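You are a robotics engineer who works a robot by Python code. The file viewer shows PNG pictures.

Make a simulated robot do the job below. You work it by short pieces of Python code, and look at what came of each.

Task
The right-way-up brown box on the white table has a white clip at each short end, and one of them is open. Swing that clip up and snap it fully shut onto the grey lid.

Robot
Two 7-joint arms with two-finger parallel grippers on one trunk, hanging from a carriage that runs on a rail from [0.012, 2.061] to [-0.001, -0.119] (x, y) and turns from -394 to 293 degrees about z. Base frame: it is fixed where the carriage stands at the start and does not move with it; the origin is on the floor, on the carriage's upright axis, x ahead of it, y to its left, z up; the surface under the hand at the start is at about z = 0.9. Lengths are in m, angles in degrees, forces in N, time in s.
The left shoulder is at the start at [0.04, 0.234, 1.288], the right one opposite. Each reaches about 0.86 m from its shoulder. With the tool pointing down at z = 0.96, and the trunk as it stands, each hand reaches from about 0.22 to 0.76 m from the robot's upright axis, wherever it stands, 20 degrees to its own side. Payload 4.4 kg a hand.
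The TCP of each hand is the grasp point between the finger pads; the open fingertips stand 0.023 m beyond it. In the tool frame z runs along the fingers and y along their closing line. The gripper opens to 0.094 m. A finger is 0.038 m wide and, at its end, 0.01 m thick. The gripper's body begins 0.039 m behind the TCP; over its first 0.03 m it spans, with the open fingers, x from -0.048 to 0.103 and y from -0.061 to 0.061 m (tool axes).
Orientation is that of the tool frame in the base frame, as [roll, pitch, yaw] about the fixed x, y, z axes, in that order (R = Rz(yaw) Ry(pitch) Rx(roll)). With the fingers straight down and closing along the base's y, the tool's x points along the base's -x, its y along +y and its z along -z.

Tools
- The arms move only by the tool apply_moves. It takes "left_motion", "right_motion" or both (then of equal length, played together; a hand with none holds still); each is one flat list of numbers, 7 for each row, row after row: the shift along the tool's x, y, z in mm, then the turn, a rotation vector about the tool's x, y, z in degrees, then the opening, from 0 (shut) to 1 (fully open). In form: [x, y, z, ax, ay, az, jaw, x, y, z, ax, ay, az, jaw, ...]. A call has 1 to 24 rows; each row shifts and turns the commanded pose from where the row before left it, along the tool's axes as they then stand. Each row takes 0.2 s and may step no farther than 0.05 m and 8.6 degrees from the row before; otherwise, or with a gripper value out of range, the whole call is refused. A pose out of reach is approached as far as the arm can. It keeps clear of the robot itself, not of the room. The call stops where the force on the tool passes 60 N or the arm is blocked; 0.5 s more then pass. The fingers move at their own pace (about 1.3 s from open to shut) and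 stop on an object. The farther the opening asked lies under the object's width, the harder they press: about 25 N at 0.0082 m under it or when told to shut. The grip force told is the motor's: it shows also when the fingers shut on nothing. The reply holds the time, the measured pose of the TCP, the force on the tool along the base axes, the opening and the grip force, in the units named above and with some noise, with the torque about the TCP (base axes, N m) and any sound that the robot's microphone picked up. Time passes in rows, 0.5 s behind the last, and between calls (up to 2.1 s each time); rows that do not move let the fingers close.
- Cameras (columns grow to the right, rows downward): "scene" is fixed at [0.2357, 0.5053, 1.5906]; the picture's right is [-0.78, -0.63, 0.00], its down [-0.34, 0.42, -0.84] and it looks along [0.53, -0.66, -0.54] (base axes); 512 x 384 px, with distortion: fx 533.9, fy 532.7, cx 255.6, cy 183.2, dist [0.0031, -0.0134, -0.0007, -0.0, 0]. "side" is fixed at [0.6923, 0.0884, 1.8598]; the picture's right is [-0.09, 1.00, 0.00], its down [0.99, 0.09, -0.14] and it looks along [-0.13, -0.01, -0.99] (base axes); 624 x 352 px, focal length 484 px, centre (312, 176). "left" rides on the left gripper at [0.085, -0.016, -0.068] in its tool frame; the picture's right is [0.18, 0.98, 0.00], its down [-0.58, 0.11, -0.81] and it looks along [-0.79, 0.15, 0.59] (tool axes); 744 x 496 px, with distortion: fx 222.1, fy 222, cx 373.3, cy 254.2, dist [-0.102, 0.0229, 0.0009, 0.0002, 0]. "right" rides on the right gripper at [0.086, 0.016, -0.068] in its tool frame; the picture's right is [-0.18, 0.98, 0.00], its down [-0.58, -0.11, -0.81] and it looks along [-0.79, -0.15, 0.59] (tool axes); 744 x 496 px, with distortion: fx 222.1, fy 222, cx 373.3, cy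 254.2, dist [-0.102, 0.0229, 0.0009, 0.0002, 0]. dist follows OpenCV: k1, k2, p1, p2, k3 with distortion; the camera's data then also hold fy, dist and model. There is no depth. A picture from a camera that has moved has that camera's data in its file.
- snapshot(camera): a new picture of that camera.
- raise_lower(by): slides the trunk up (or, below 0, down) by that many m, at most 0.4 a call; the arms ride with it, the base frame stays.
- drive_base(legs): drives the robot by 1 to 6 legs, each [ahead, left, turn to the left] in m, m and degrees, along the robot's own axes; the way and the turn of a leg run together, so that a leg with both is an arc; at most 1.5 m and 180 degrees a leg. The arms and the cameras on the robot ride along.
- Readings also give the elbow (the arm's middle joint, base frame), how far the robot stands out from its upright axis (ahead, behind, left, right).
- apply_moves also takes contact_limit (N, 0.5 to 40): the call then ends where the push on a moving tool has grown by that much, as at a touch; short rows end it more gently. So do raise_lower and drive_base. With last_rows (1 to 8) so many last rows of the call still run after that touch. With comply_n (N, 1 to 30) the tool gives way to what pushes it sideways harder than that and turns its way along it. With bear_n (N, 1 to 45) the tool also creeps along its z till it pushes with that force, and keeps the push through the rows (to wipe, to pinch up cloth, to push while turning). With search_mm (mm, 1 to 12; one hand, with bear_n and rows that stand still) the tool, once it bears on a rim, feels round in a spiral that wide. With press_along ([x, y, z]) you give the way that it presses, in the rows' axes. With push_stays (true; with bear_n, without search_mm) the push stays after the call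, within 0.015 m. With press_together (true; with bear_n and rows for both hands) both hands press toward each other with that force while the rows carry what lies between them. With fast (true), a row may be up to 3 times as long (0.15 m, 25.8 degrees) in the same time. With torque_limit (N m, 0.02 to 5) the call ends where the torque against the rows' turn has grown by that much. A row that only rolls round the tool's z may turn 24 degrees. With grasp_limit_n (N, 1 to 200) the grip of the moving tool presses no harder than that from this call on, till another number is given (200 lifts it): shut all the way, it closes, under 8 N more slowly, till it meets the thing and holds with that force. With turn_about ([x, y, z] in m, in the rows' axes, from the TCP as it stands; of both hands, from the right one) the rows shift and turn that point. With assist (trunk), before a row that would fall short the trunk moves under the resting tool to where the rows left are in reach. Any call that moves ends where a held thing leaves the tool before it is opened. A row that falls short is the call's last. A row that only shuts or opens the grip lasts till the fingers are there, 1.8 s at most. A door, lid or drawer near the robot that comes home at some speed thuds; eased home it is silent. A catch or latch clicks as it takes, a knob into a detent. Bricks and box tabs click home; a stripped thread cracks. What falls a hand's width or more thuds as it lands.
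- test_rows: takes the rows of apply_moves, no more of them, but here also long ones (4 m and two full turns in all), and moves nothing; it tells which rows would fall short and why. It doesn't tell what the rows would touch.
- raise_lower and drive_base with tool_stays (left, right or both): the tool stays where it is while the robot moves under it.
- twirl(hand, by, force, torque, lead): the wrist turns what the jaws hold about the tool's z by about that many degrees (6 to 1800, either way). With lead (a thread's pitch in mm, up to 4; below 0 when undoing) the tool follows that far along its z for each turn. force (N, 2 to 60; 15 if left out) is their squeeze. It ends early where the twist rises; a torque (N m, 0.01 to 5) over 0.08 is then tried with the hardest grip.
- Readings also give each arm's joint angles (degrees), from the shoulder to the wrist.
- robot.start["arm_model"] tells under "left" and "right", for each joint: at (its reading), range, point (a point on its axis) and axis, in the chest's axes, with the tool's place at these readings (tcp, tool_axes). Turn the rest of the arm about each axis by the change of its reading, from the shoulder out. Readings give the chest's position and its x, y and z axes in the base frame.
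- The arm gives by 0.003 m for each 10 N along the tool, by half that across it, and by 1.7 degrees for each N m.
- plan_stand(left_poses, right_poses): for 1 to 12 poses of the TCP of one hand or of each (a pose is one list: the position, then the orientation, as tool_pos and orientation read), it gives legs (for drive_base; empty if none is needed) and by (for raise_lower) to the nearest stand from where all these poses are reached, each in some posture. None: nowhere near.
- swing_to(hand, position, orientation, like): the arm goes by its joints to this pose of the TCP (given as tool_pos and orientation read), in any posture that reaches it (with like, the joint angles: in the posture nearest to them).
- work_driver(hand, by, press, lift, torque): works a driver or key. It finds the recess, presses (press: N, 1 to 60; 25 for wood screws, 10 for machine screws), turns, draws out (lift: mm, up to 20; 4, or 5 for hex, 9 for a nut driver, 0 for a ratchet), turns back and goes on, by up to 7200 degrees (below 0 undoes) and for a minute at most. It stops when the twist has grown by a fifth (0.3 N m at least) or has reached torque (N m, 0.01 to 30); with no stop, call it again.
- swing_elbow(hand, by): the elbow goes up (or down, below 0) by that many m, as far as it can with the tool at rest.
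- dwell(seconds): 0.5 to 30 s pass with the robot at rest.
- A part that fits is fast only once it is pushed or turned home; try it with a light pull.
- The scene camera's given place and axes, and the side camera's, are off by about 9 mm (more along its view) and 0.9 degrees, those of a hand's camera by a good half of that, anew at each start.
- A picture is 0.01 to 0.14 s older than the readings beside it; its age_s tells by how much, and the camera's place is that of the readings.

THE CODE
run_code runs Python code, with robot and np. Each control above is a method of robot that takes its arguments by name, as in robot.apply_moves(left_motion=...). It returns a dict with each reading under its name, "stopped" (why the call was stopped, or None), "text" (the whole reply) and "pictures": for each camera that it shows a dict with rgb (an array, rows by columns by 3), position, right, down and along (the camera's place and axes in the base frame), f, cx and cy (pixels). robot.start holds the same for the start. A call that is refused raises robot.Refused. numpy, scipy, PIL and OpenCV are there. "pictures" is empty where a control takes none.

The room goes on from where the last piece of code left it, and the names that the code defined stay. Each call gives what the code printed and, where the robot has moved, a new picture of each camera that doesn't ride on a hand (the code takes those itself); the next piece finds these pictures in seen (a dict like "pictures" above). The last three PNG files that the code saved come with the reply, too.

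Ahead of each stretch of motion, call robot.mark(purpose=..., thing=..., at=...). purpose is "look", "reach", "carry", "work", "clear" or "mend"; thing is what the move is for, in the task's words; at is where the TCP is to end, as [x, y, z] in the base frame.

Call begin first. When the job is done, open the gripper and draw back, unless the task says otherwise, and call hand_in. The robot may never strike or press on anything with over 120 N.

Request:
begin()

```text
The code runs in /workdir/runs/start0.
time_s: 0.0
left_tool_pos: [0.4153, 0.2691, 1.2201]
left_orientation: [-179.9, 0.0, -180.0]
left_wrist_force: [0.2, -0.1, 0.7]
left_ft_torque: [0.0, 0.02, -0.02]
left_finger_gap: 0.0938
left_grasp_force: 0.0
left_joint angles: [75.5, 55.6, -54.6, 123.7, 96.3, -113.9, 66.9]
left_elbow: [0.2699, 0.5293, 1.2478]
right_tool_pos: [0.5954, -0.1833, 1.2805]
right_orientation: [180.0, 0.0, 180.0]
right_wrist_force: [0.7, -0.2, 0.2]
right_ft_torque: [-0.01, 0.01, 0.04]
right_finger_gap: 0.0937
right_grasp_force: 0.0
right_joint angles: [94.0, 29.8, -70.6, 79.5, -90.4, 111.6, -129.8]
right_elbow: [0.3797, -0.3945, 1.3243]
trunk travel left (down, up): [-0.425, 0.345]
robot x, y, heading: [0.0016, -0.0005, 0.2]
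stands out: [0.65, 0.094, 0.608, 0.476]
chest position: [-0.0002, 0.0003, 1.288]
chest axes: [[1.0, 0.0, 0.0], [0.0, 1.0, 0.0], [0.0, 0.0, 1.0]]
at 0 s; pictures: scene, side
```

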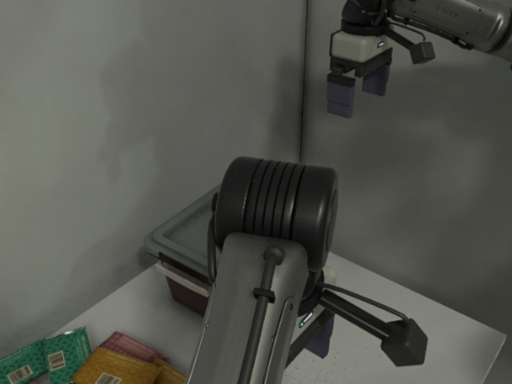

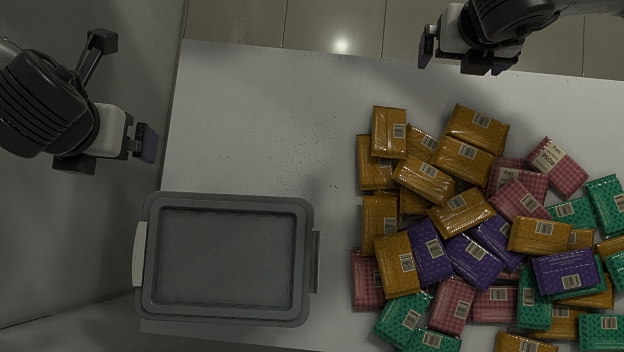

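```python
from PIL import Image
import json
print(robot.start.keys())
P={}
for c in ['scene','side','left','right']:
    r=robot.snapshot(camera=c)
    p=r['pictures'][c]; P[c]=p
    print(c,{k:v for k,v in p.items() if k!='rgb'})
    Image.fromarray(p['rgb']).save(f'{c}0.png')
Image.fromarray(P['side']['rgb'][170:352,110:370]).resize((1300,910),Image.BICUBIC).save('side_z.png')
print(robot.start['arm_model'])
```

```text
dict_keys(['stopped', 'text', 'time_s', 'left_tool_pos', 'left_orientation', 'left_wrist_force', 'left_ft_torque', 'left_finger_gap', 'left_grasp_force', 'left_joint angles', 'left_elbow', 'right_tool_pos', 'right_orientation', 'right_wrist_force', 'right_ft_torque', 'right_finger_gap', 'right_grasp_force', 'right_joint angles', 'right_elbow', 'trunk travel left (down, up)', 'robot x, y, heading', 'stands out', 'chest position', 'chest axes', 'pictures', 'arm_model'])
scene {'position': array([0.2357, 0.5053, 1.5906]), 'right': array([-0.7795, -0.6264,  0.    ]), 'down': array([-0.3354,  0.4174, -0.8446]), 'along': array([ 0.529 , -0.6583, -0.5354]), 'f': 533.9, 'cx': 255.6, 'cy': 183.2, 'fy': 532.7, 'dist': array([ 0.0031, -0.0134, -0.0007, -0.    ,  0.    ]), 'model': 'radial', 'age_s': 0.041}
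side {'position': array([0.6923, 0.0884, 1.8598]), 'right': array([-0.0873,  0.9962,  0.    ]), 'down': array([ 0.987 ,  0.0865, -0.1353]), 'along': array([-0.1348, -0.0118, -0.9908]), 'f': 483.6, 'cx': 312.0, 'cy': 176.0, 'age_s': 0.019}
left {'position': array([0.3293, 0.253 , 1.2897]), 'right': array([-0.1827,  0.9832,  0.0013]), 'down': array([0.5811, 0.1069, 0.8067]), 'along': array([ 0.793 ,  0.1482, -0.5909]), 'f': 222.1, 'cx': 373.3, 'cy': 254.2, 'fy': 222.0, 'dist': array([-0.102 ,  0.0229,  0.0009,  0.0002,  0.    ]), 'model': 'radial', 'age_s': 0.018}
right {'position': array([ 0.5106, -0.1667,  1.3483]), 'right': array([0.1823, 0.9833, 0.0011]), 'down': array([ 0.5817, -0.1088,  0.8061]), 'along': array([ 0.7927, -0.1463, -0.5918]), 'f': 222.1, 'cx': 373.3, 'cy': 254.2, 'fy': 222.0, 'dist': array([-0.102 ,  0.0229,  0.0009,  0.0002,  0.    ]), 'model': 'radial', 'age_s': 0.039}
{'left': {'at': [75.51, 55.6, -54.6, 123.73, 96.32, -113.88, 66.94], 'range': [[-66.0, 170.0], [-23.0, 147.0], [-147.0, 147.0], [2.0, 144.0], [-164.0, 164.0], [-115.0, 115.0], [-172.0, 172.0]], 'point': [[0.04, 0.1614, 0.0], [0.04, 0.2343, 0.0], [0.1015, 0.3271, -0.0159], [0.2697, 0.529, -0.0406], [0.3351, 0.4548, 0.0047], [0.4144, 0.2686, 0.0943], [0.4144, 0.2686, 0.0393]], 'axis': [[0.0, -1.0, 0.0], [0.2502, 0.0, 0.9682], [-0.547, -0.8251, 0.1413], [0.2588, -0.3272, -0.9088], [-0.3583, 0.8412, -0.4049], [-0.92, -0.3918, 0.0002], [0.0001, 0.0001, 1.0]], 'slides': [False, False, False, False, False, False, False], 'tcp': [0.4144, 0.2686, -0.0677], 'tool_axes': [[-1.0, -0.0002, 0.0001], [-0.0002, 1.0, -0.0001], [-0.0001, -0.0001, -1.0]]}, 'right': {'at': [94.03, 29.85, -70.64, 79.48, -90.4, 111.63, -129.83], 'range': [[-66.0, 170.0], [-23.0, 147.0], [-147.0, 147.0], [2.0, 144.0], [-164.0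, 164.0], [-115.0, 115.0], [-172.0, 172.0]], 'point': [[0.04, -0.1614, 0.0], [0.04, -0.2344, 0.0], [0.1372, -0.2903, 0.0069], [0.3779, -0.3951, 0.0342], [0.464, -0.3408, 0.0725], [0.5958, -0.1828, 0.1541], [0.5959, -0.1828, 0.0991]], 'axis': [[0.0, -1.0, 0.0], [0.0703, 0.0, -0.9975], [0.8652, -0.4977, 0.061], [-0.231, -0.2876, 0.9295], [0.5955, 0.7137, 0.3688], [-0.7678, 0.6407, 0.0], [0.0001, 0.0001, -1.0]], 'slides': [False, False, False, False, False, False, False], 'tcp': [0.5959, -0.1828, -0.0079], 'tool_axes': [[-1.0, 0.0002, -0.0001], [0.0002, 1.0, 0.0001], [0.0001, 0.0001, -1.0]]}}
at 0 s; pictures: left0.png, right0.png, side_z.png
```

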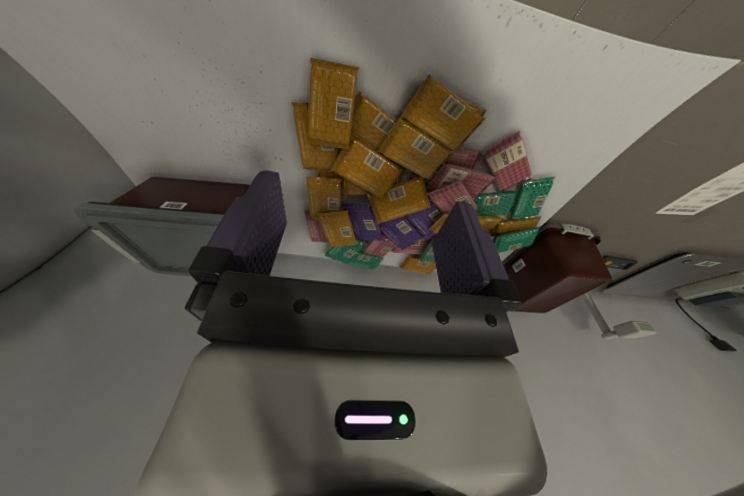

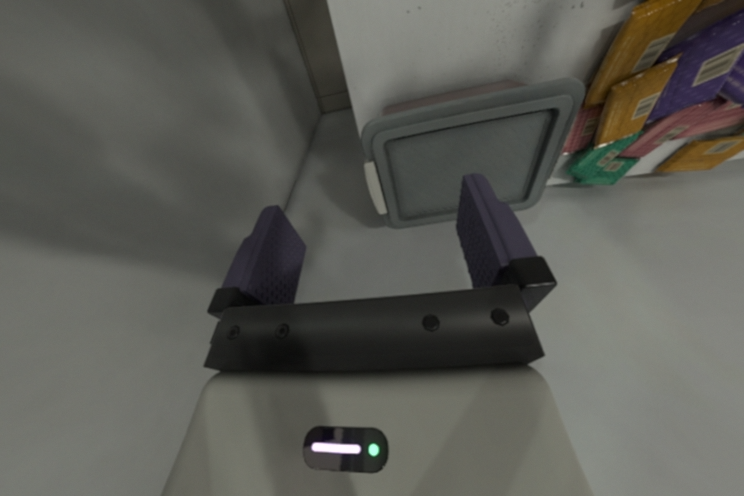

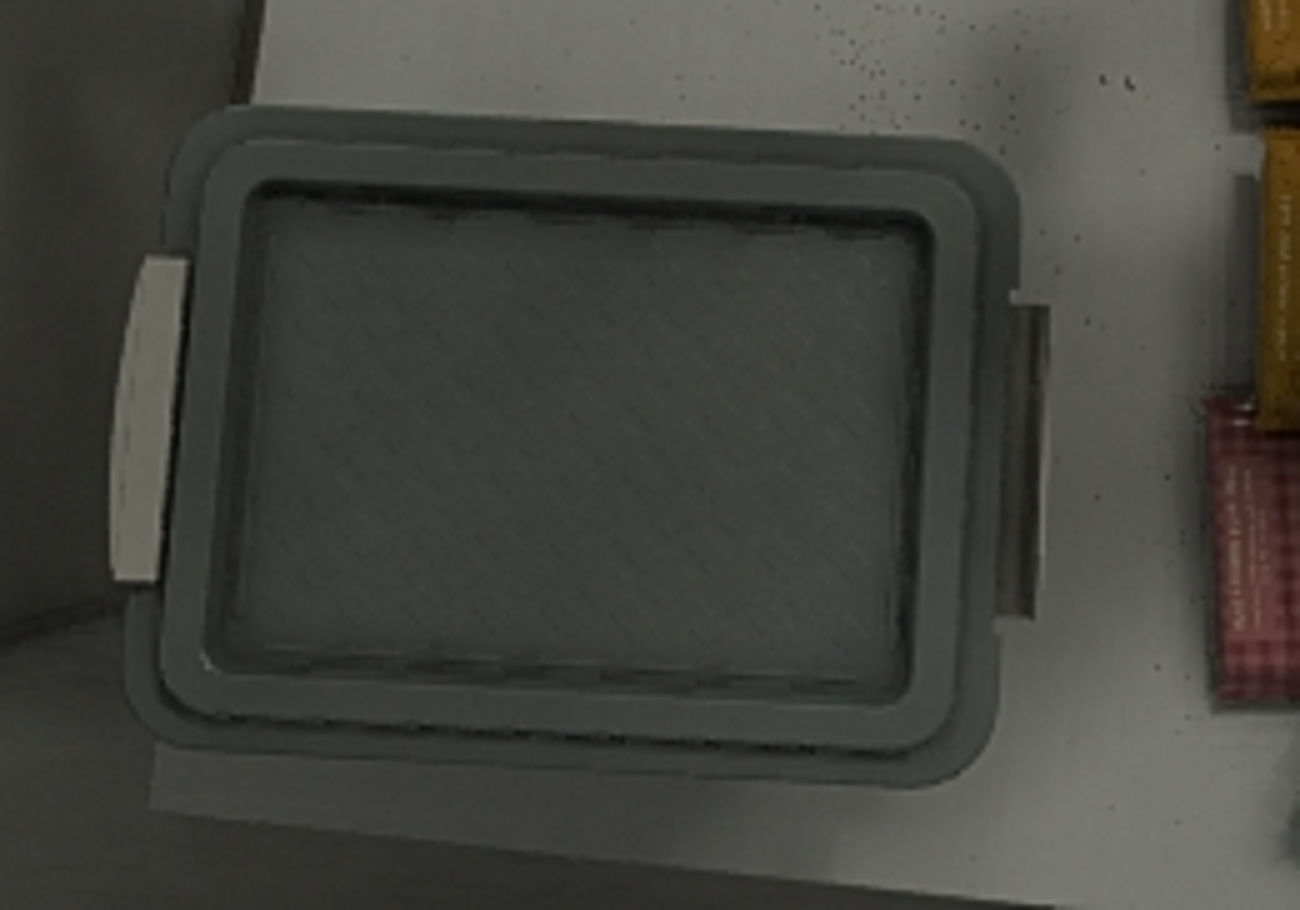

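```python
def zoom(p,x0,y0,x1,y1,s,name,gain=1.0):
    a=np.clip(p['rgb'][y0:y1,x0:x1].astype(float)*gain,0,255).astype(np.uint8)
    Image.fromarray(a).resize(((x1-x0)*s,(y1-y0)*s),Image.BICUBIC).save(name)
def avg(c,n=8):
    ps=[robot.snapshot(camera=c)['pictures'][c] for i in range(n)]
    p=dict(ps[0]); p['rgb']=np.mean([q['rgb'].astype(float) for q in ps],0).astype(np.uint8)
    for k in ['position','right','down','along']:
        p[k]=np.mean([q[k] for q in ps],0)
    return p
for c in P: P[c]=avg(c,6)
zoom(P['scene'],130,180,260,330,7,'a.png',1.6)
zoom(P['left'],60,150,300,300,5,'b.png',1.6)
zoom(P['right'],340,50,620,250,4,'c.png',1.6)
```

```text
at 0 s; pictures: a.png, b.png, c.png
```

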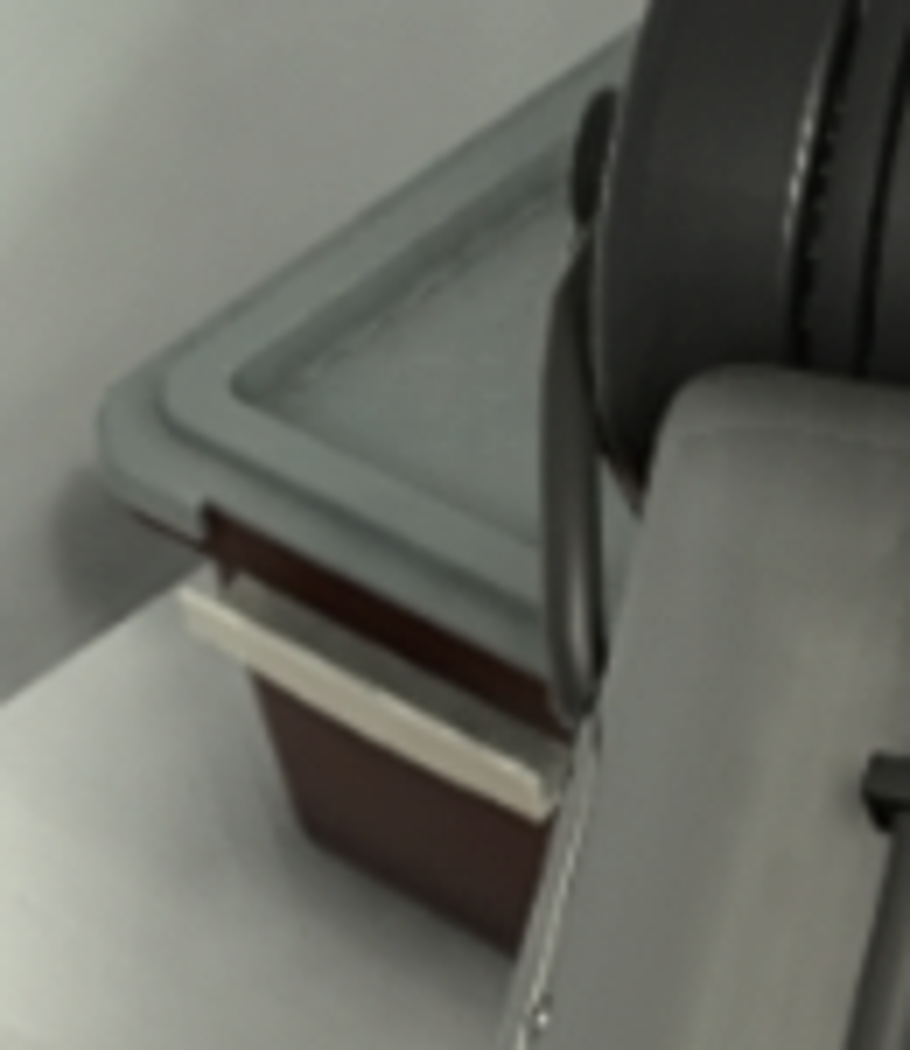

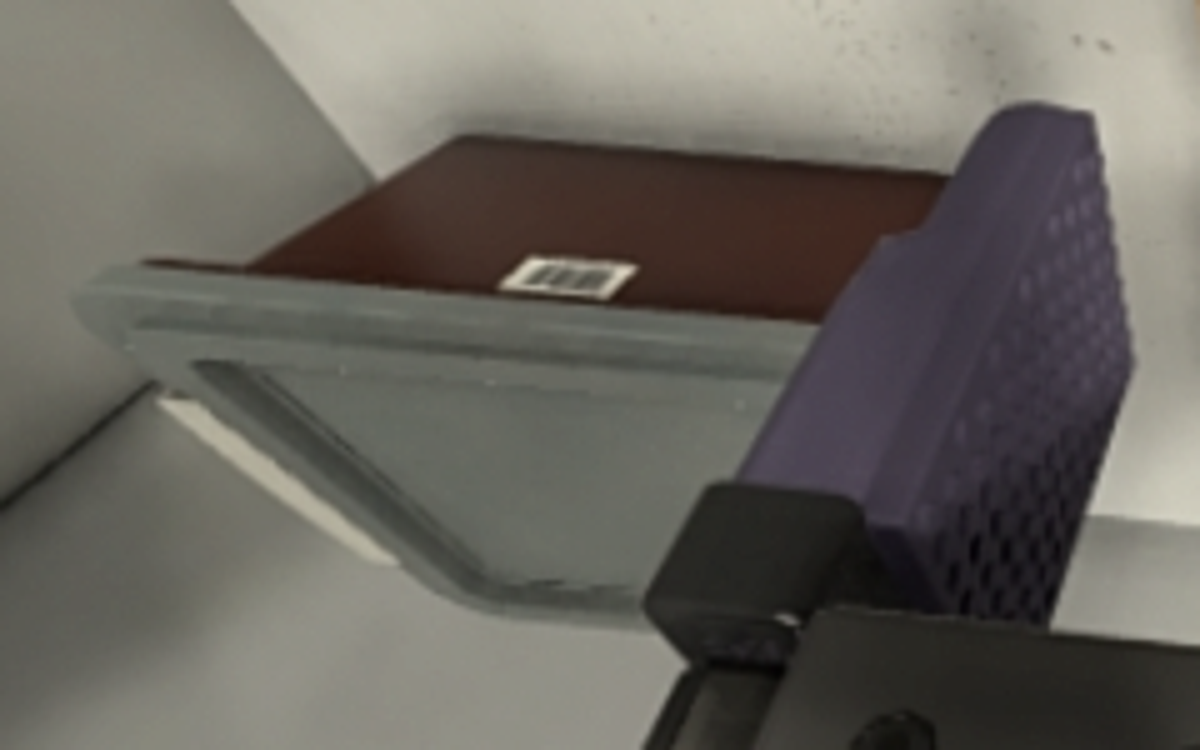

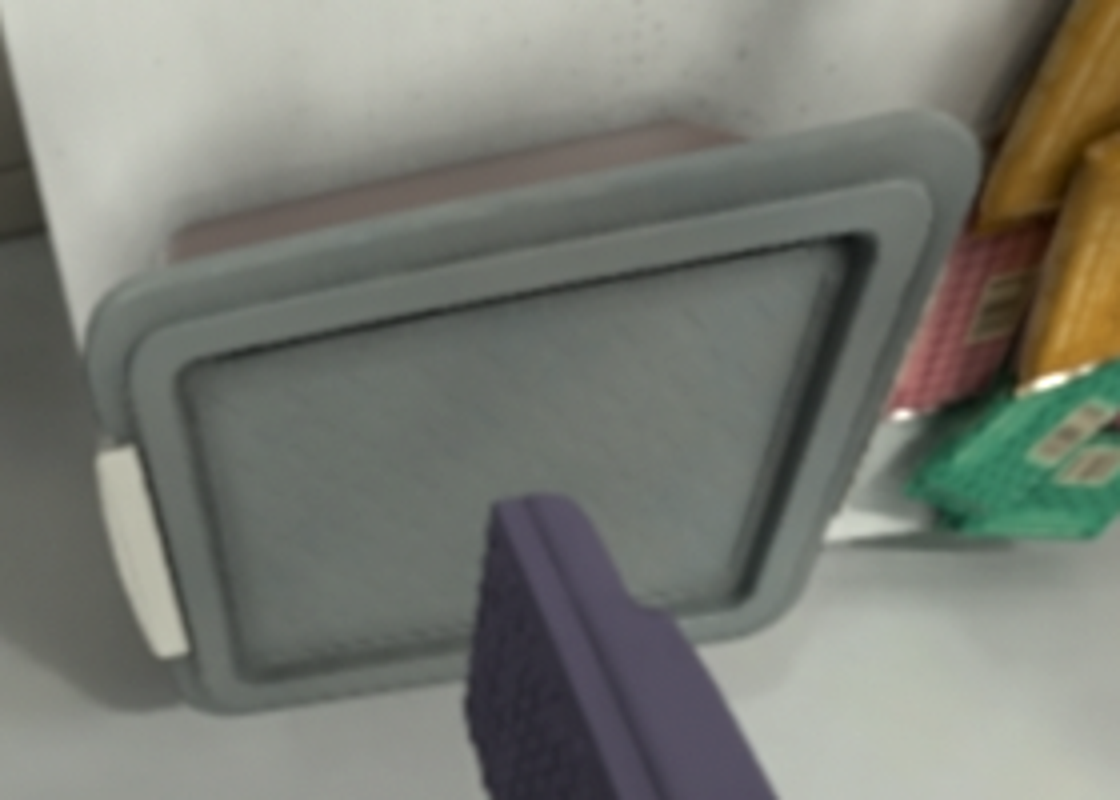

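```python
import cv2
from scipy.spatial.transform import Rotation as Rot
np.set_printoptions(precision=4,suppress=True)
def K(p): return np.array([[p['f'],0,p['cx']],[0,p.get('fy',p['f']),p['cy']],[0,0,1.]])
def ray(p,u,v):
    d=np.array(p.get('dist',np.zeros(5)),float)
    x=cv2.undistortPointsIter(np.array([[[u,v]]],float),K(p),d,None,None,(3,100,1e-9))[0,0]
    r=p['right']*x[0]+p['down']*x[1]+p['along']
    return p['position'],r/np.linalg.norm(r)
def proj(p,X):
    X=np.atleast_2d(X)-p['position']
    c=np.stack([X@p['right'],X@p['down'],X@p['along']],1)
    return cv2.projectPoints(c,np.zeros(3),np.zeros(3),K(p),np.array(p.get('dist',np.zeros(5)),float))[0][:,0]
def tri(rs):
    A=0;b=0
    for o,d in rs:
        M=np.eye(3)-np.outer(d,d);A=A+M;b=b+M@o
    X=np.linalg.solve(A,b)
    return X,[round(1000*np.linalg.norm(np.cross(X-o,d)),1) for o,d in rs]
def onz(r,z):
    o,d=r;return o+d*(z-o[2])/d[2]
def zr(p,x0,y0,s): return lambda u,v: ray(p,x0+(u+.5)/s-.5,y0+(v+.5)/s-.5)
S=zr(P['side'],110,170,5);R_=zr(P['right'],340,50,4);L_=zr(P['left'],60,150,5);C_=zr(P['scene'],130,180,7)
print('A',tri([S(247,183),R_(178,366),L_(190,360)]))
print('B',tri([S(936,213),R_(878,231)]))
print('C',tri([S(912,705),R_(752,602),C_(230,385)]))
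print('D',tri([S(203,672),R_(243,683),L_(490,592)]))
print('shut clip inner near',tri([S(187,259),R_(134,447),L_(192,400)]))
print('shut clip outer near',tri([S(147,257),R_(98,452),L_(157,400)]))
print('shut clip inner far',tri([S(158,582),R_(188,654)]))
print('shut clip outer far',tri([S(115,580),R_(160,660),L_(395,565)]))
print('open lip far',tri([S(1034,619),C_(180,590)]))
print('open lip near',tri([S(1050,306),C_(540,785)]))
print('notch far',tri([S(997,620),C_(205,503)]))
print('box bottom far', onz(C_(305,835),0.9), 'near +y', onz(R_(675,120),.9),'near -y',tri([R_(175,232),L_(460,137)]))
```

```text
A (array([ 0.6577, -0.177 ,  1.0401]), [np.float64(3.1), np.float64(4.0), np.float64(1.4)])
B (array([0.6474, 0.0565, 1.039 ]), [np.float64(3.4), np.float64(3.4)])
C (array([0.8013, 0.0603, 1.0466]), [np.float64(6.9), np.float64(1.9), np.float64(7.9)])
D (array([ 0.819 , -0.1703,  1.0371]), [np.float64(2.0), np.float64(5.3), np.float64(3.8)])
shut clip inner near (array([ 0.6848, -0.1966,  1.039 ]), [np.float64(4.5), np.float64(6.0), np.float64(2.4)])
shut clip outer near (array([ 0.6855, -0.2099,  1.039 ]), [np.float64(4.5), np.float64(5.5), np.float64(1.5)])
shut clip inner far (array([ 0.7895, -0.1895,  1.0481]), [np.float64(4.6), np.float64(4.6)])
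shut clip outer far (array([ 0.7951, -0.2035,  1.0388]), [np.float64(5.4), np.float64(6.8), np.float64(4.9)])
open lip far (array([0.7742, 0.0998, 1.0225]), [np.float64(4.8), np.float64(4.8)])
open lip near (array([0.6677, 0.0952, 1.0219]), [np.float64(6.3), np.float64(6.3)])
notch far (array([0.7744, 0.0881, 1.0406]), [np.float64(3.7), np.float64(3.7)])
box bottom far [0.7896 0.0529 0.9   ] near +y [0.6535 0.0438 0.9   ] near -y (array([ 0.6676, -0.1767,  0.8937]), [np.float64(0.9), np.float64(0.9)])
at 0 s; pictures: none, as the robot has not moved
```

```python
P['side']=avg('side',16);P['scene']=avg('scene',16)
zoom(P['side'],290,220,335,305,12,'a.png',2.2)
zoom(P['scene'],140,235,220,310,13,'b.png',1.6)
zoom(P['side'],120,210,165,295,12,'c.png',2.2)
# table edges, wall
for uv in [(182,40),(160,190),(140,332),(320,351),(624,79)]:
    print(uv,onz(ray(P['side'],*uv),0.9))
print('wall-floor corner',onz(ray(P['right'],322,113),0.0),onz(ray(P['right'],283,5),0.0), onz(ray(P['side'],188,0),0))
def pose(pos,roll=0,pitch=0,yaw=0):
    R0=np.diag([-1,1,-1.])
    R=Rot.from_euler('z',yaw,degrees=True).as_matrix()@Rot.from_euler('x',-roll,degrees=True).as_matrix()@Rot.from_euler('y',-pitch,degrees=True).as_matrix()@R0
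    return np.array(pos,float),R
def plist(ps): return list(ps[0])+list(Rot.from_matrix(ps[1]).as_euler('xyz',degrees=True))
for roll in (0,20,40,60):
  for pitch in (0,15,30):
    ps=pose([0.72,0.09,1.04],roll,pitch)
    r=robot.plan_stand(left_poses=[plist(ps)])
    print(roll,pitch,ps[1][:,2],r['text'][:200].replace('\n',' | '))
```

```text
(182, 40) [ 0.3005 -0.2178  0.9   ]
(160, 190) [ 0.6163 -0.2227  0.9   ]
(140, 332) [ 0.8914 -0.2254  0.9   ]
(320, 351) [0.8962 0.1216 0.9   ]
(624, 79) [0.3048 0.6995 0.9   ]
wall-floor corner [ 0.94   -0.5389  0.    ] [ 0.4877 -0.5506  0.    ] [-0.2393 -0.5016  0.    ]
0 0 [ 0.  0. -1.] legs: [[0.0, 0.0, -30.0]] | by: -0.1
0 15 [ 0.2588  0.     -0.9659] legs: [[0.0, 0.0, -30.0]] | by: 0.0
0 30 [ 0.5    0.    -0.866] legs: [[0.0, 0.0, -15.0]] | by: 0.0
20 0 [ 0.     -0.342  -0.9397] legs: [[0.0, 0.0, -30.0]] | by: -0.1
20 15 [ 0.2588 -0.3304 -0.9077] legs: [[0.0, 0.0, -30.0]] | by: 0.0
20 30 [ 0.5    -0.2962 -0.8138] legs: [[0.0, 0.0, -15.0]] | by: 0.0
40 0 [ 0.     -0.6428 -0.766 ] legs: [[0.0, 0.0, -30.0]] | by: -0.1
40 15 [ 0.2588 -0.6209 -0.7399] legs: [[0.0, 0.0, -30.0]] | by: 0.0
40 30 [ 0.5    -0.5567 -0.6634] legs: [[0.0, 0.0, -15.0]] | by: 0.0
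60 0 [ 0.    -0.866 -0.5  ] legs: [[0.0, 0.0, -30.0]] | by: -0.1
60 15 [ 0.2588 -0.8365 -0.483 ] legs: [[0.0, 0.0, -30.0]] | by: 0.0
60 30 [ 0.5   -0.75  -0.433] legs: [[0.0, 0.0, -15.0]] | by: -0.1
at 0 s; pictures: scene, side, a.png, b.png, c.png
```

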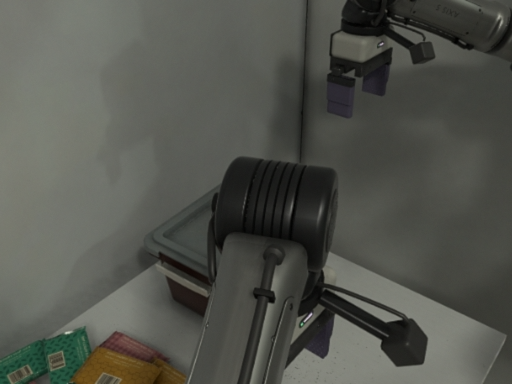

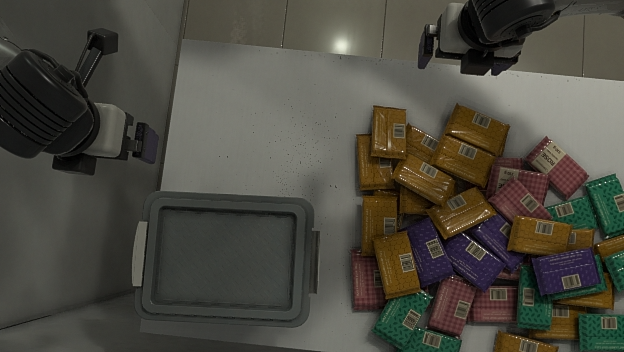

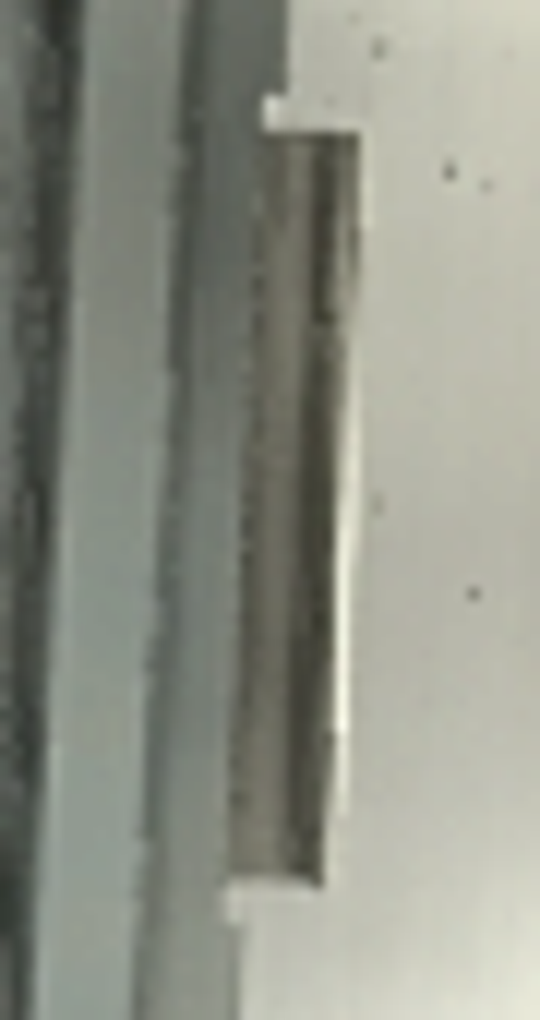

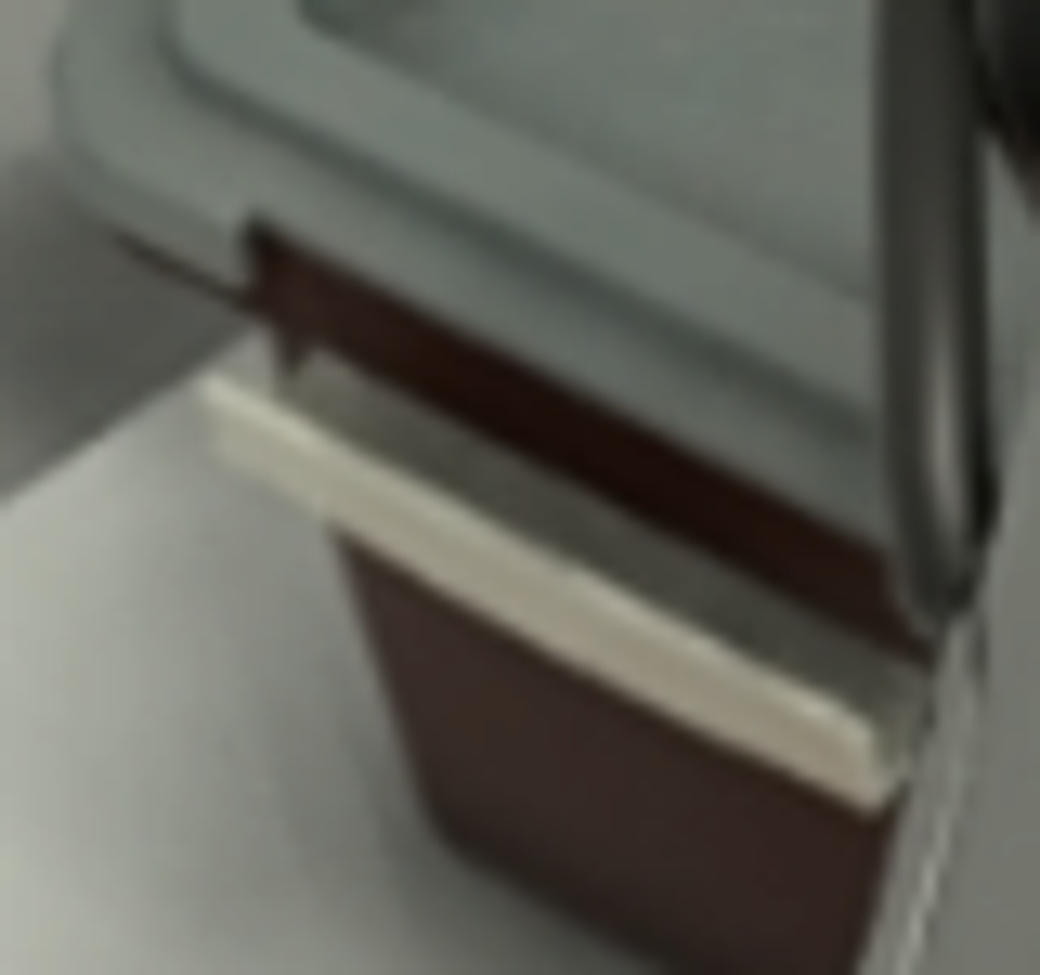

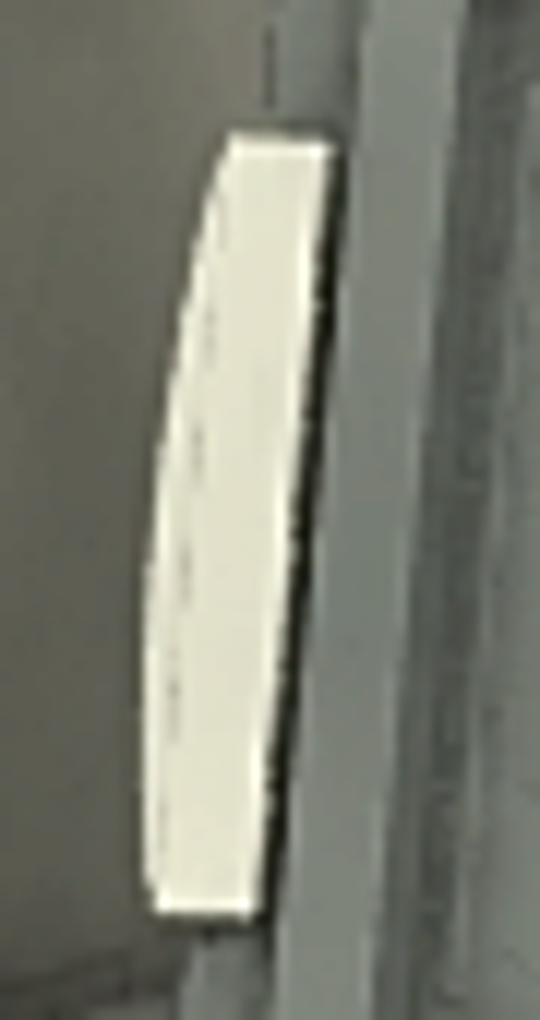

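```python
def cur(r,h='left'):
    return np.array(r[h+'_tool_pos']),Rot.from_euler('xyz',r[h+'_orientation'],degrees=True).as_matrix()
def row(a,b,j):
    return list(1000*a[1].T@(b[0]-a[0]))+list(Rot.from_matrix(a[1].T@b[1]).as_rotvec(degrees=True))+[j]
p0=cur(robot.start)
for roll,pitch in [(0,0),(5,10),(5,15),(30,0),(30,15)]:
    t=pose([0.72,0.08,1.055],roll,pitch)
    r=robot.test_rows(left_motion=row(p0,t,1))
    print(roll,pitch,r['text'])
AM=robot.start['arm_model']
def fk(q,h='left'):
    m=AM[h];T=np.eye(4);pts=[]
    for i in range(7):
        p=np.array(m['point'][i]);a=np.array(m['axis'][i]);a=a/np.linalg.norm(a)
        pts.append((T@np.r_[p,1])[:3])
        R=Rot.from_rotvec(a*np.radians(q[i]-m['at'][i])).as_matrix()
        M=np.eye(4);M[:3,:3]=R;M[:3,3]=p-R@p;T=T@M
    return (T@np.r_[m['tcp'],1])[:3],T[:3,:3]@np.array(m['tool_axes']).T,pts
for q4 in (2,10,20,30,40,60,80):
    q=np.array(AM['left']['at']);q[3]=q4
    pts=fk(q)[2];print(q4,np.linalg.norm(pts[5]-pts[1]))
print(ray(P['left'],630,330),ray(P['left'],560,270))
```

```text
0 0 every row is in reach
5 10 every row is in reach
5 15 every row is in reach
30 0 every row is in reach
30 15 every row is in reach
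2 0.7010569890069657
10 0.7028654824289373
20 0.7003345084933447
30 0.6924997057951564
40 0.6794216039168265
60 0.6379800159993629
80 0.577293484545456
(array([0.3293, 0.253 , 1.2897]), array([ 0.4626,  0.8706, -0.1676])) (array([0.3293, 0.253 , 1.2897]), array([ 0.4985,  0.7731, -0.3921]))
at 0 s; pictures: scene, side
```

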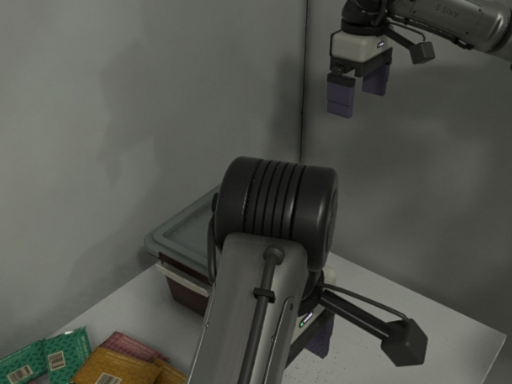

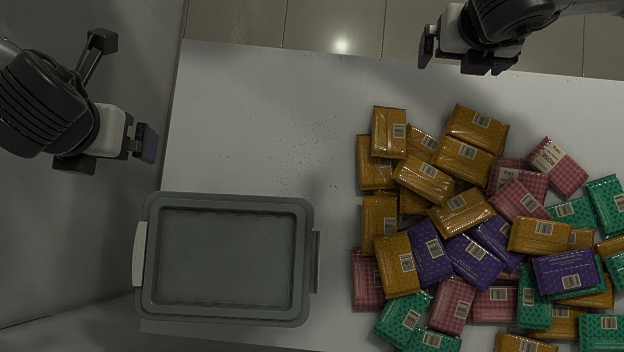

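```python
for n,uv in dict(A=(247,183),B=(936,213),C=(912,705),D=(203,672)).items(): print(n,onz(S(*uv),1.04))
Rl0=p0[1];pl=P['left']
camT=dict(pos=Rl0.T@(pl['position']-p0[0]),right=Rl0.T@pl['right'],down=Rl0.T@pl['down'],along=Rl0.T@pl['along'])
print(camT)
def camat(ps):
    p=dict(pl);p['position']=ps[0]+ps[1]@camT['pos']
    for k in ['right','down','along']:p[k]=ps[1]@camT[k]
    return p
pts=np.array([[.667,.095,1.022],[.667,.095,1.005],[.667,.078,1.018],[.774,.1,1.022],[.647,.056,1.04]])
for pos,roll in [([.575,.12,1.075],25),([.59,.11,1.07],25),([.60,.105,1.07],25),([.72,.09,1.045],30)]:
    ps=pose(pos,roll,10,2.7);c=camat(ps);print(pos,c['position'],proj(c,pts).round().tolist())
```

```text
A [ 0.6549 -0.1754  1.04  ]
B [0.6447 0.0584 1.04  ]
C [0.8067 0.0653 1.04  ]
D [ 0.8166 -0.1689  1.04  ]
{'pos': array([ 0.086 , -0.0162, -0.0696]), 'right': array([ 0.1827,  0.9832, -0.003 ]), 'down': array([-0.5811,  0.1055, -0.8069]), 'along': array([-0.793 ,  0.1492,  0.5906])}
[0.575, 0.12, 1.075] [0.478  0.1234 1.1304] [[354.0, 234.0], [362.0, 222.0], [341.0, 223.0], [346.0, 273.0], [309.0, 216.0]]
[0.59, 0.11, 1.07] [0.493  0.1134 1.1254] [[364.0, 235.0], [372.0, 222.0], [350.0, 223.0], [352.0, 276.0], [316.0, 216.0]]
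[0.6, 0.105, 1.07] [0.503  0.1084 1.1254] [[371.0, 233.0], [379.0, 219.0], [356.0, 220.0], [357.0, 275.0], [321.0, 212.0]]
[0.72, 0.09, 1.045] [0.6227 0.0982 1.0995] [[452.0, 141.0], [466.0, 122.0], [416.0, 112.0], [384.0, 263.0], [336.0, 31.0]]
at 0 s; pictures: none, as the robot has not moved
```

```python
from scipy.spatial.transform import Slerp
def interp(a,b,t):
    return a[0]+(b[0]-a[0])*t, a[1]@Rot.from_rotvec(t*Rot.from_matrix(a[1].T@b[1]).as_rotvec()).as_matrix()
def rows_for(start,poses,jaws):
    out=[];a=start
    for b,j in zip(poses,jaws):
        out+=row(a,b,j);a=b
    return [float(v) for v in out]
def ease(n): 
    t=np.arange(1,n+1)/n; return 0.5*t+0.5*(3*t**2-2*t**3)
W1=pose([0.595,0.11,1.072],25,10,2.6)
ps=[interp(p0,W1,t) for t in ease(9)]
rows=rows_for(p0,ps,[1]*9)
print(robot.test_rows(left_motion=rows)['text'])
robot.mark(purpose='reach',thing='open white clip',at=list(W1[0]))
r=robot.apply_moves(left_motion=rows);print(r['text'])
cmd=W1
L1=avg('left',8)
Image.fromarray(L1['rgb']).save('a.png')
zoom(L1,290,170,430,295,8,'b.png',1.5)
```

```text
every row is in reach
time_s: 2.3
left_tool_pos: [0.5931, 0.1108, 1.0714]
left_orientation: [-154.5, 9.1, -173.2]
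left_wrist_force: [-0.4, 0.3, 0.1]
left_ft_torque: [-0.03, 0.01, -0.05]
left_finger_gap: 0.0938
left_grasp_force: 0.1
left_joint angles: [64.8, 32.9, -64.3, 92.4, 74.8, -75.3, 57.2]
left_elbow: [0.3473, 0.4144, 1.1628]
right_tool_pos: [0.5953, -0.1831, 1.2805]
right_orientation: [180.0, 0.0, 180.0]
right_wrist_force: [0.1, -0.3, -0.1]
right_ft_torque: [0.0, -0.04, 0.01]
right_finger_gap: 0.0937
right_grasp_force: 0.0
right_joint angles: [93.8, 29.9, -70.7, 79.7, -90.5, 111.4, -129.8]
right_elbow: [0.3782, -0.3951, 1.3244]
left joints allow a turn about the tool's z of: [230.0, -120.0]
trunk travel left (down, up): [-0.425, 0.345]
robot x, y, heading: [0.0016, -0.0005, 0.2]
stands out: [0.65, 0.094, 0.496, 0.477]
chest position: [0.0, -0.0, 1.2907]
chest axes: [[1.0, 0.0, -0.0001], [0.0, 1.0, 0.0001], [0.0001, -0.0001, 1.0]]
at 2 s; pictures: scene, side, a.png, b.png
```

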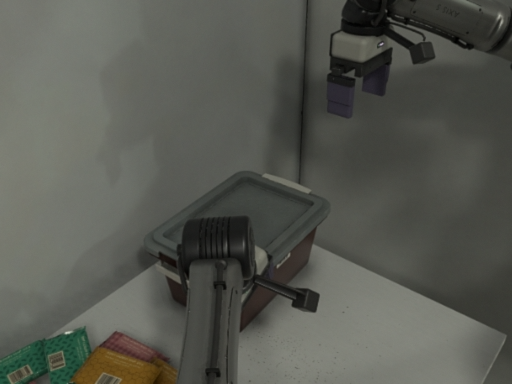

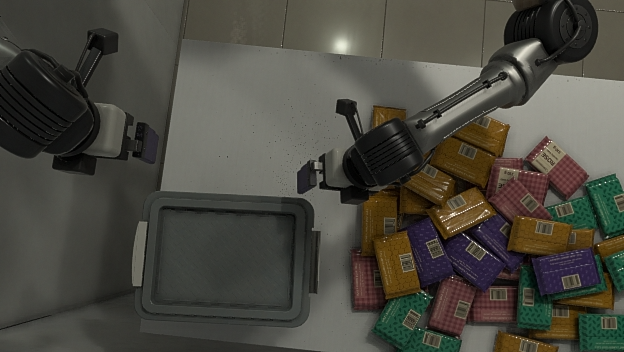

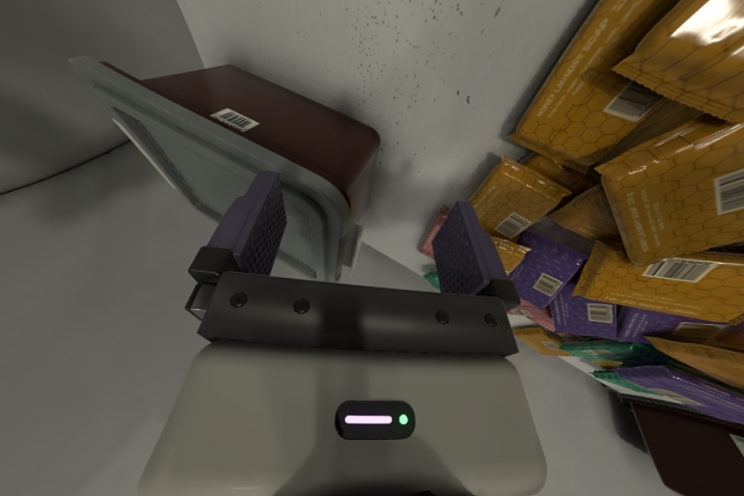

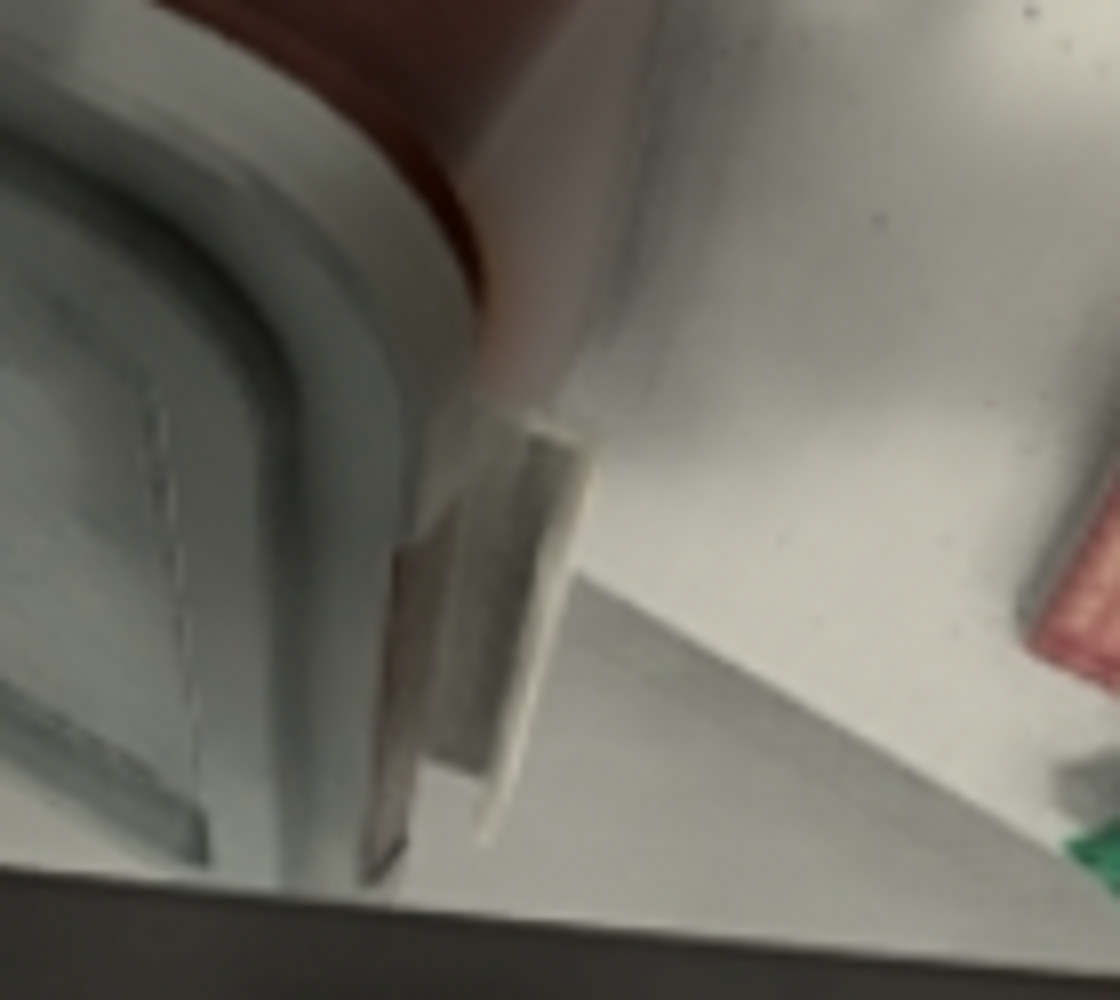

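```python
L1=avg('left',20)
yaw=np.radians(2.45);ex=np.array([np.cos(yaw),np.sin(yaw),0]);ey=np.array([-np.sin(yaw),np.cos(yaw),0]);ez=np.array([0,0,1.])
from PIL import ImageDraw
def planeview(p,O,a,b,ra,rb,res,name,gain=1.6,grid=0.01):
    us=np.arange(ra[0],ra[1],res*np.sign(ra[1]-ra[0]));vs=np.arange(rb[0],rb[1],res*np.sign(rb[1]-rb[0]))
    U,V=np.meshgrid(us,vs);X=O+U[...,None]*a+V[...,None]*b
    Xc=X.reshape(-1,3)-p['position'];c=np.stack([Xc@p['right'],Xc@p['down'],Xc@p['along']],1)
    x=c[:,0]/c[:,2];y=c[:,1]/c[:,2];d=np.array(p.get('dist',np.zeros(5)));r2=x*x+y*y;k=1+d[0]*r2+d[1]*r2*r2
    xd=x*k+2*d[2]*x*y+d[3]*(r2+2*x*x);yd=y*k+d[2]*(r2+2*y*y)+2*d[3]*x*y
    mx=(p['f']*xd+p['cx']).reshape(U.shape).astype(np.float32);my=(p.get('fy',p['f'])*yd+p['cy']).reshape(U.shape).astype(np.float32)
    im=cv2.remap(p['rgb'],mx,my,cv2.INTER_CUBIC)
    im=Image.fromarray(np.clip(im*float(gain),0,255).astype(np.uint8));D=ImageDraw.Draw(im)
    if grid:
        gu=np.arange(np.ceil(min(ra)/grid),np.floor(max(ra)/grid)+1)*grid;gv=np.arange(np.ceil(min(rb)/grid),np.floor(max(rb)/grid)+1)*grid
        for u in gu:
            iu=abs(u-ra[0])/res;D.text((iu+2,2),f'{u:.3f}',fill=(255,255,0))
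            for v in gv:
                iv=abs(v-rb[0])/res;D.ellipse([iu-1.5,iv-1.5,iu+1.5,iv+1.5],fill=(255,0,0))
        for v in gv:D.text((2,abs(v-rb[0])/res+2),f'{v:.3f}',fill=(255,255,0))
    im.save(name)
planeview(L1,np.array([0.669,0,0]),np.array([0,1.,0]),ez,(0.13,0.02),(1.085,0.985),0.0001,'a.png',1.7)
Sc=avg('scene',12)
zoom(Sc,135,160,345,340,5,'b.png',1.7)
zoom(L1,60,45,400,290,4,'c.png',1.6)
print({k:v for k,v in L1.items() if k!='rgb'})
```

```text
{'position': array([0.497 , 0.1155, 1.1265]), 'right': array([-0.2206,  0.8678, -0.4452]), 'down': array([0.4112, 0.4966, 0.7644]), 'along': array([ 0.8844, -0.0146, -0.4664]), 'f': 222.1, 'cx': 373.3, 'cy': 254.2, 'fy': 222.0, 'dist': array([-0.102 ,  0.0229,  0.0009,  0.0002,  0.    ]), 'model': 'radial', 'age_s': 0.041}
at 2 s; pictures: a.png, b.png, c.png
```

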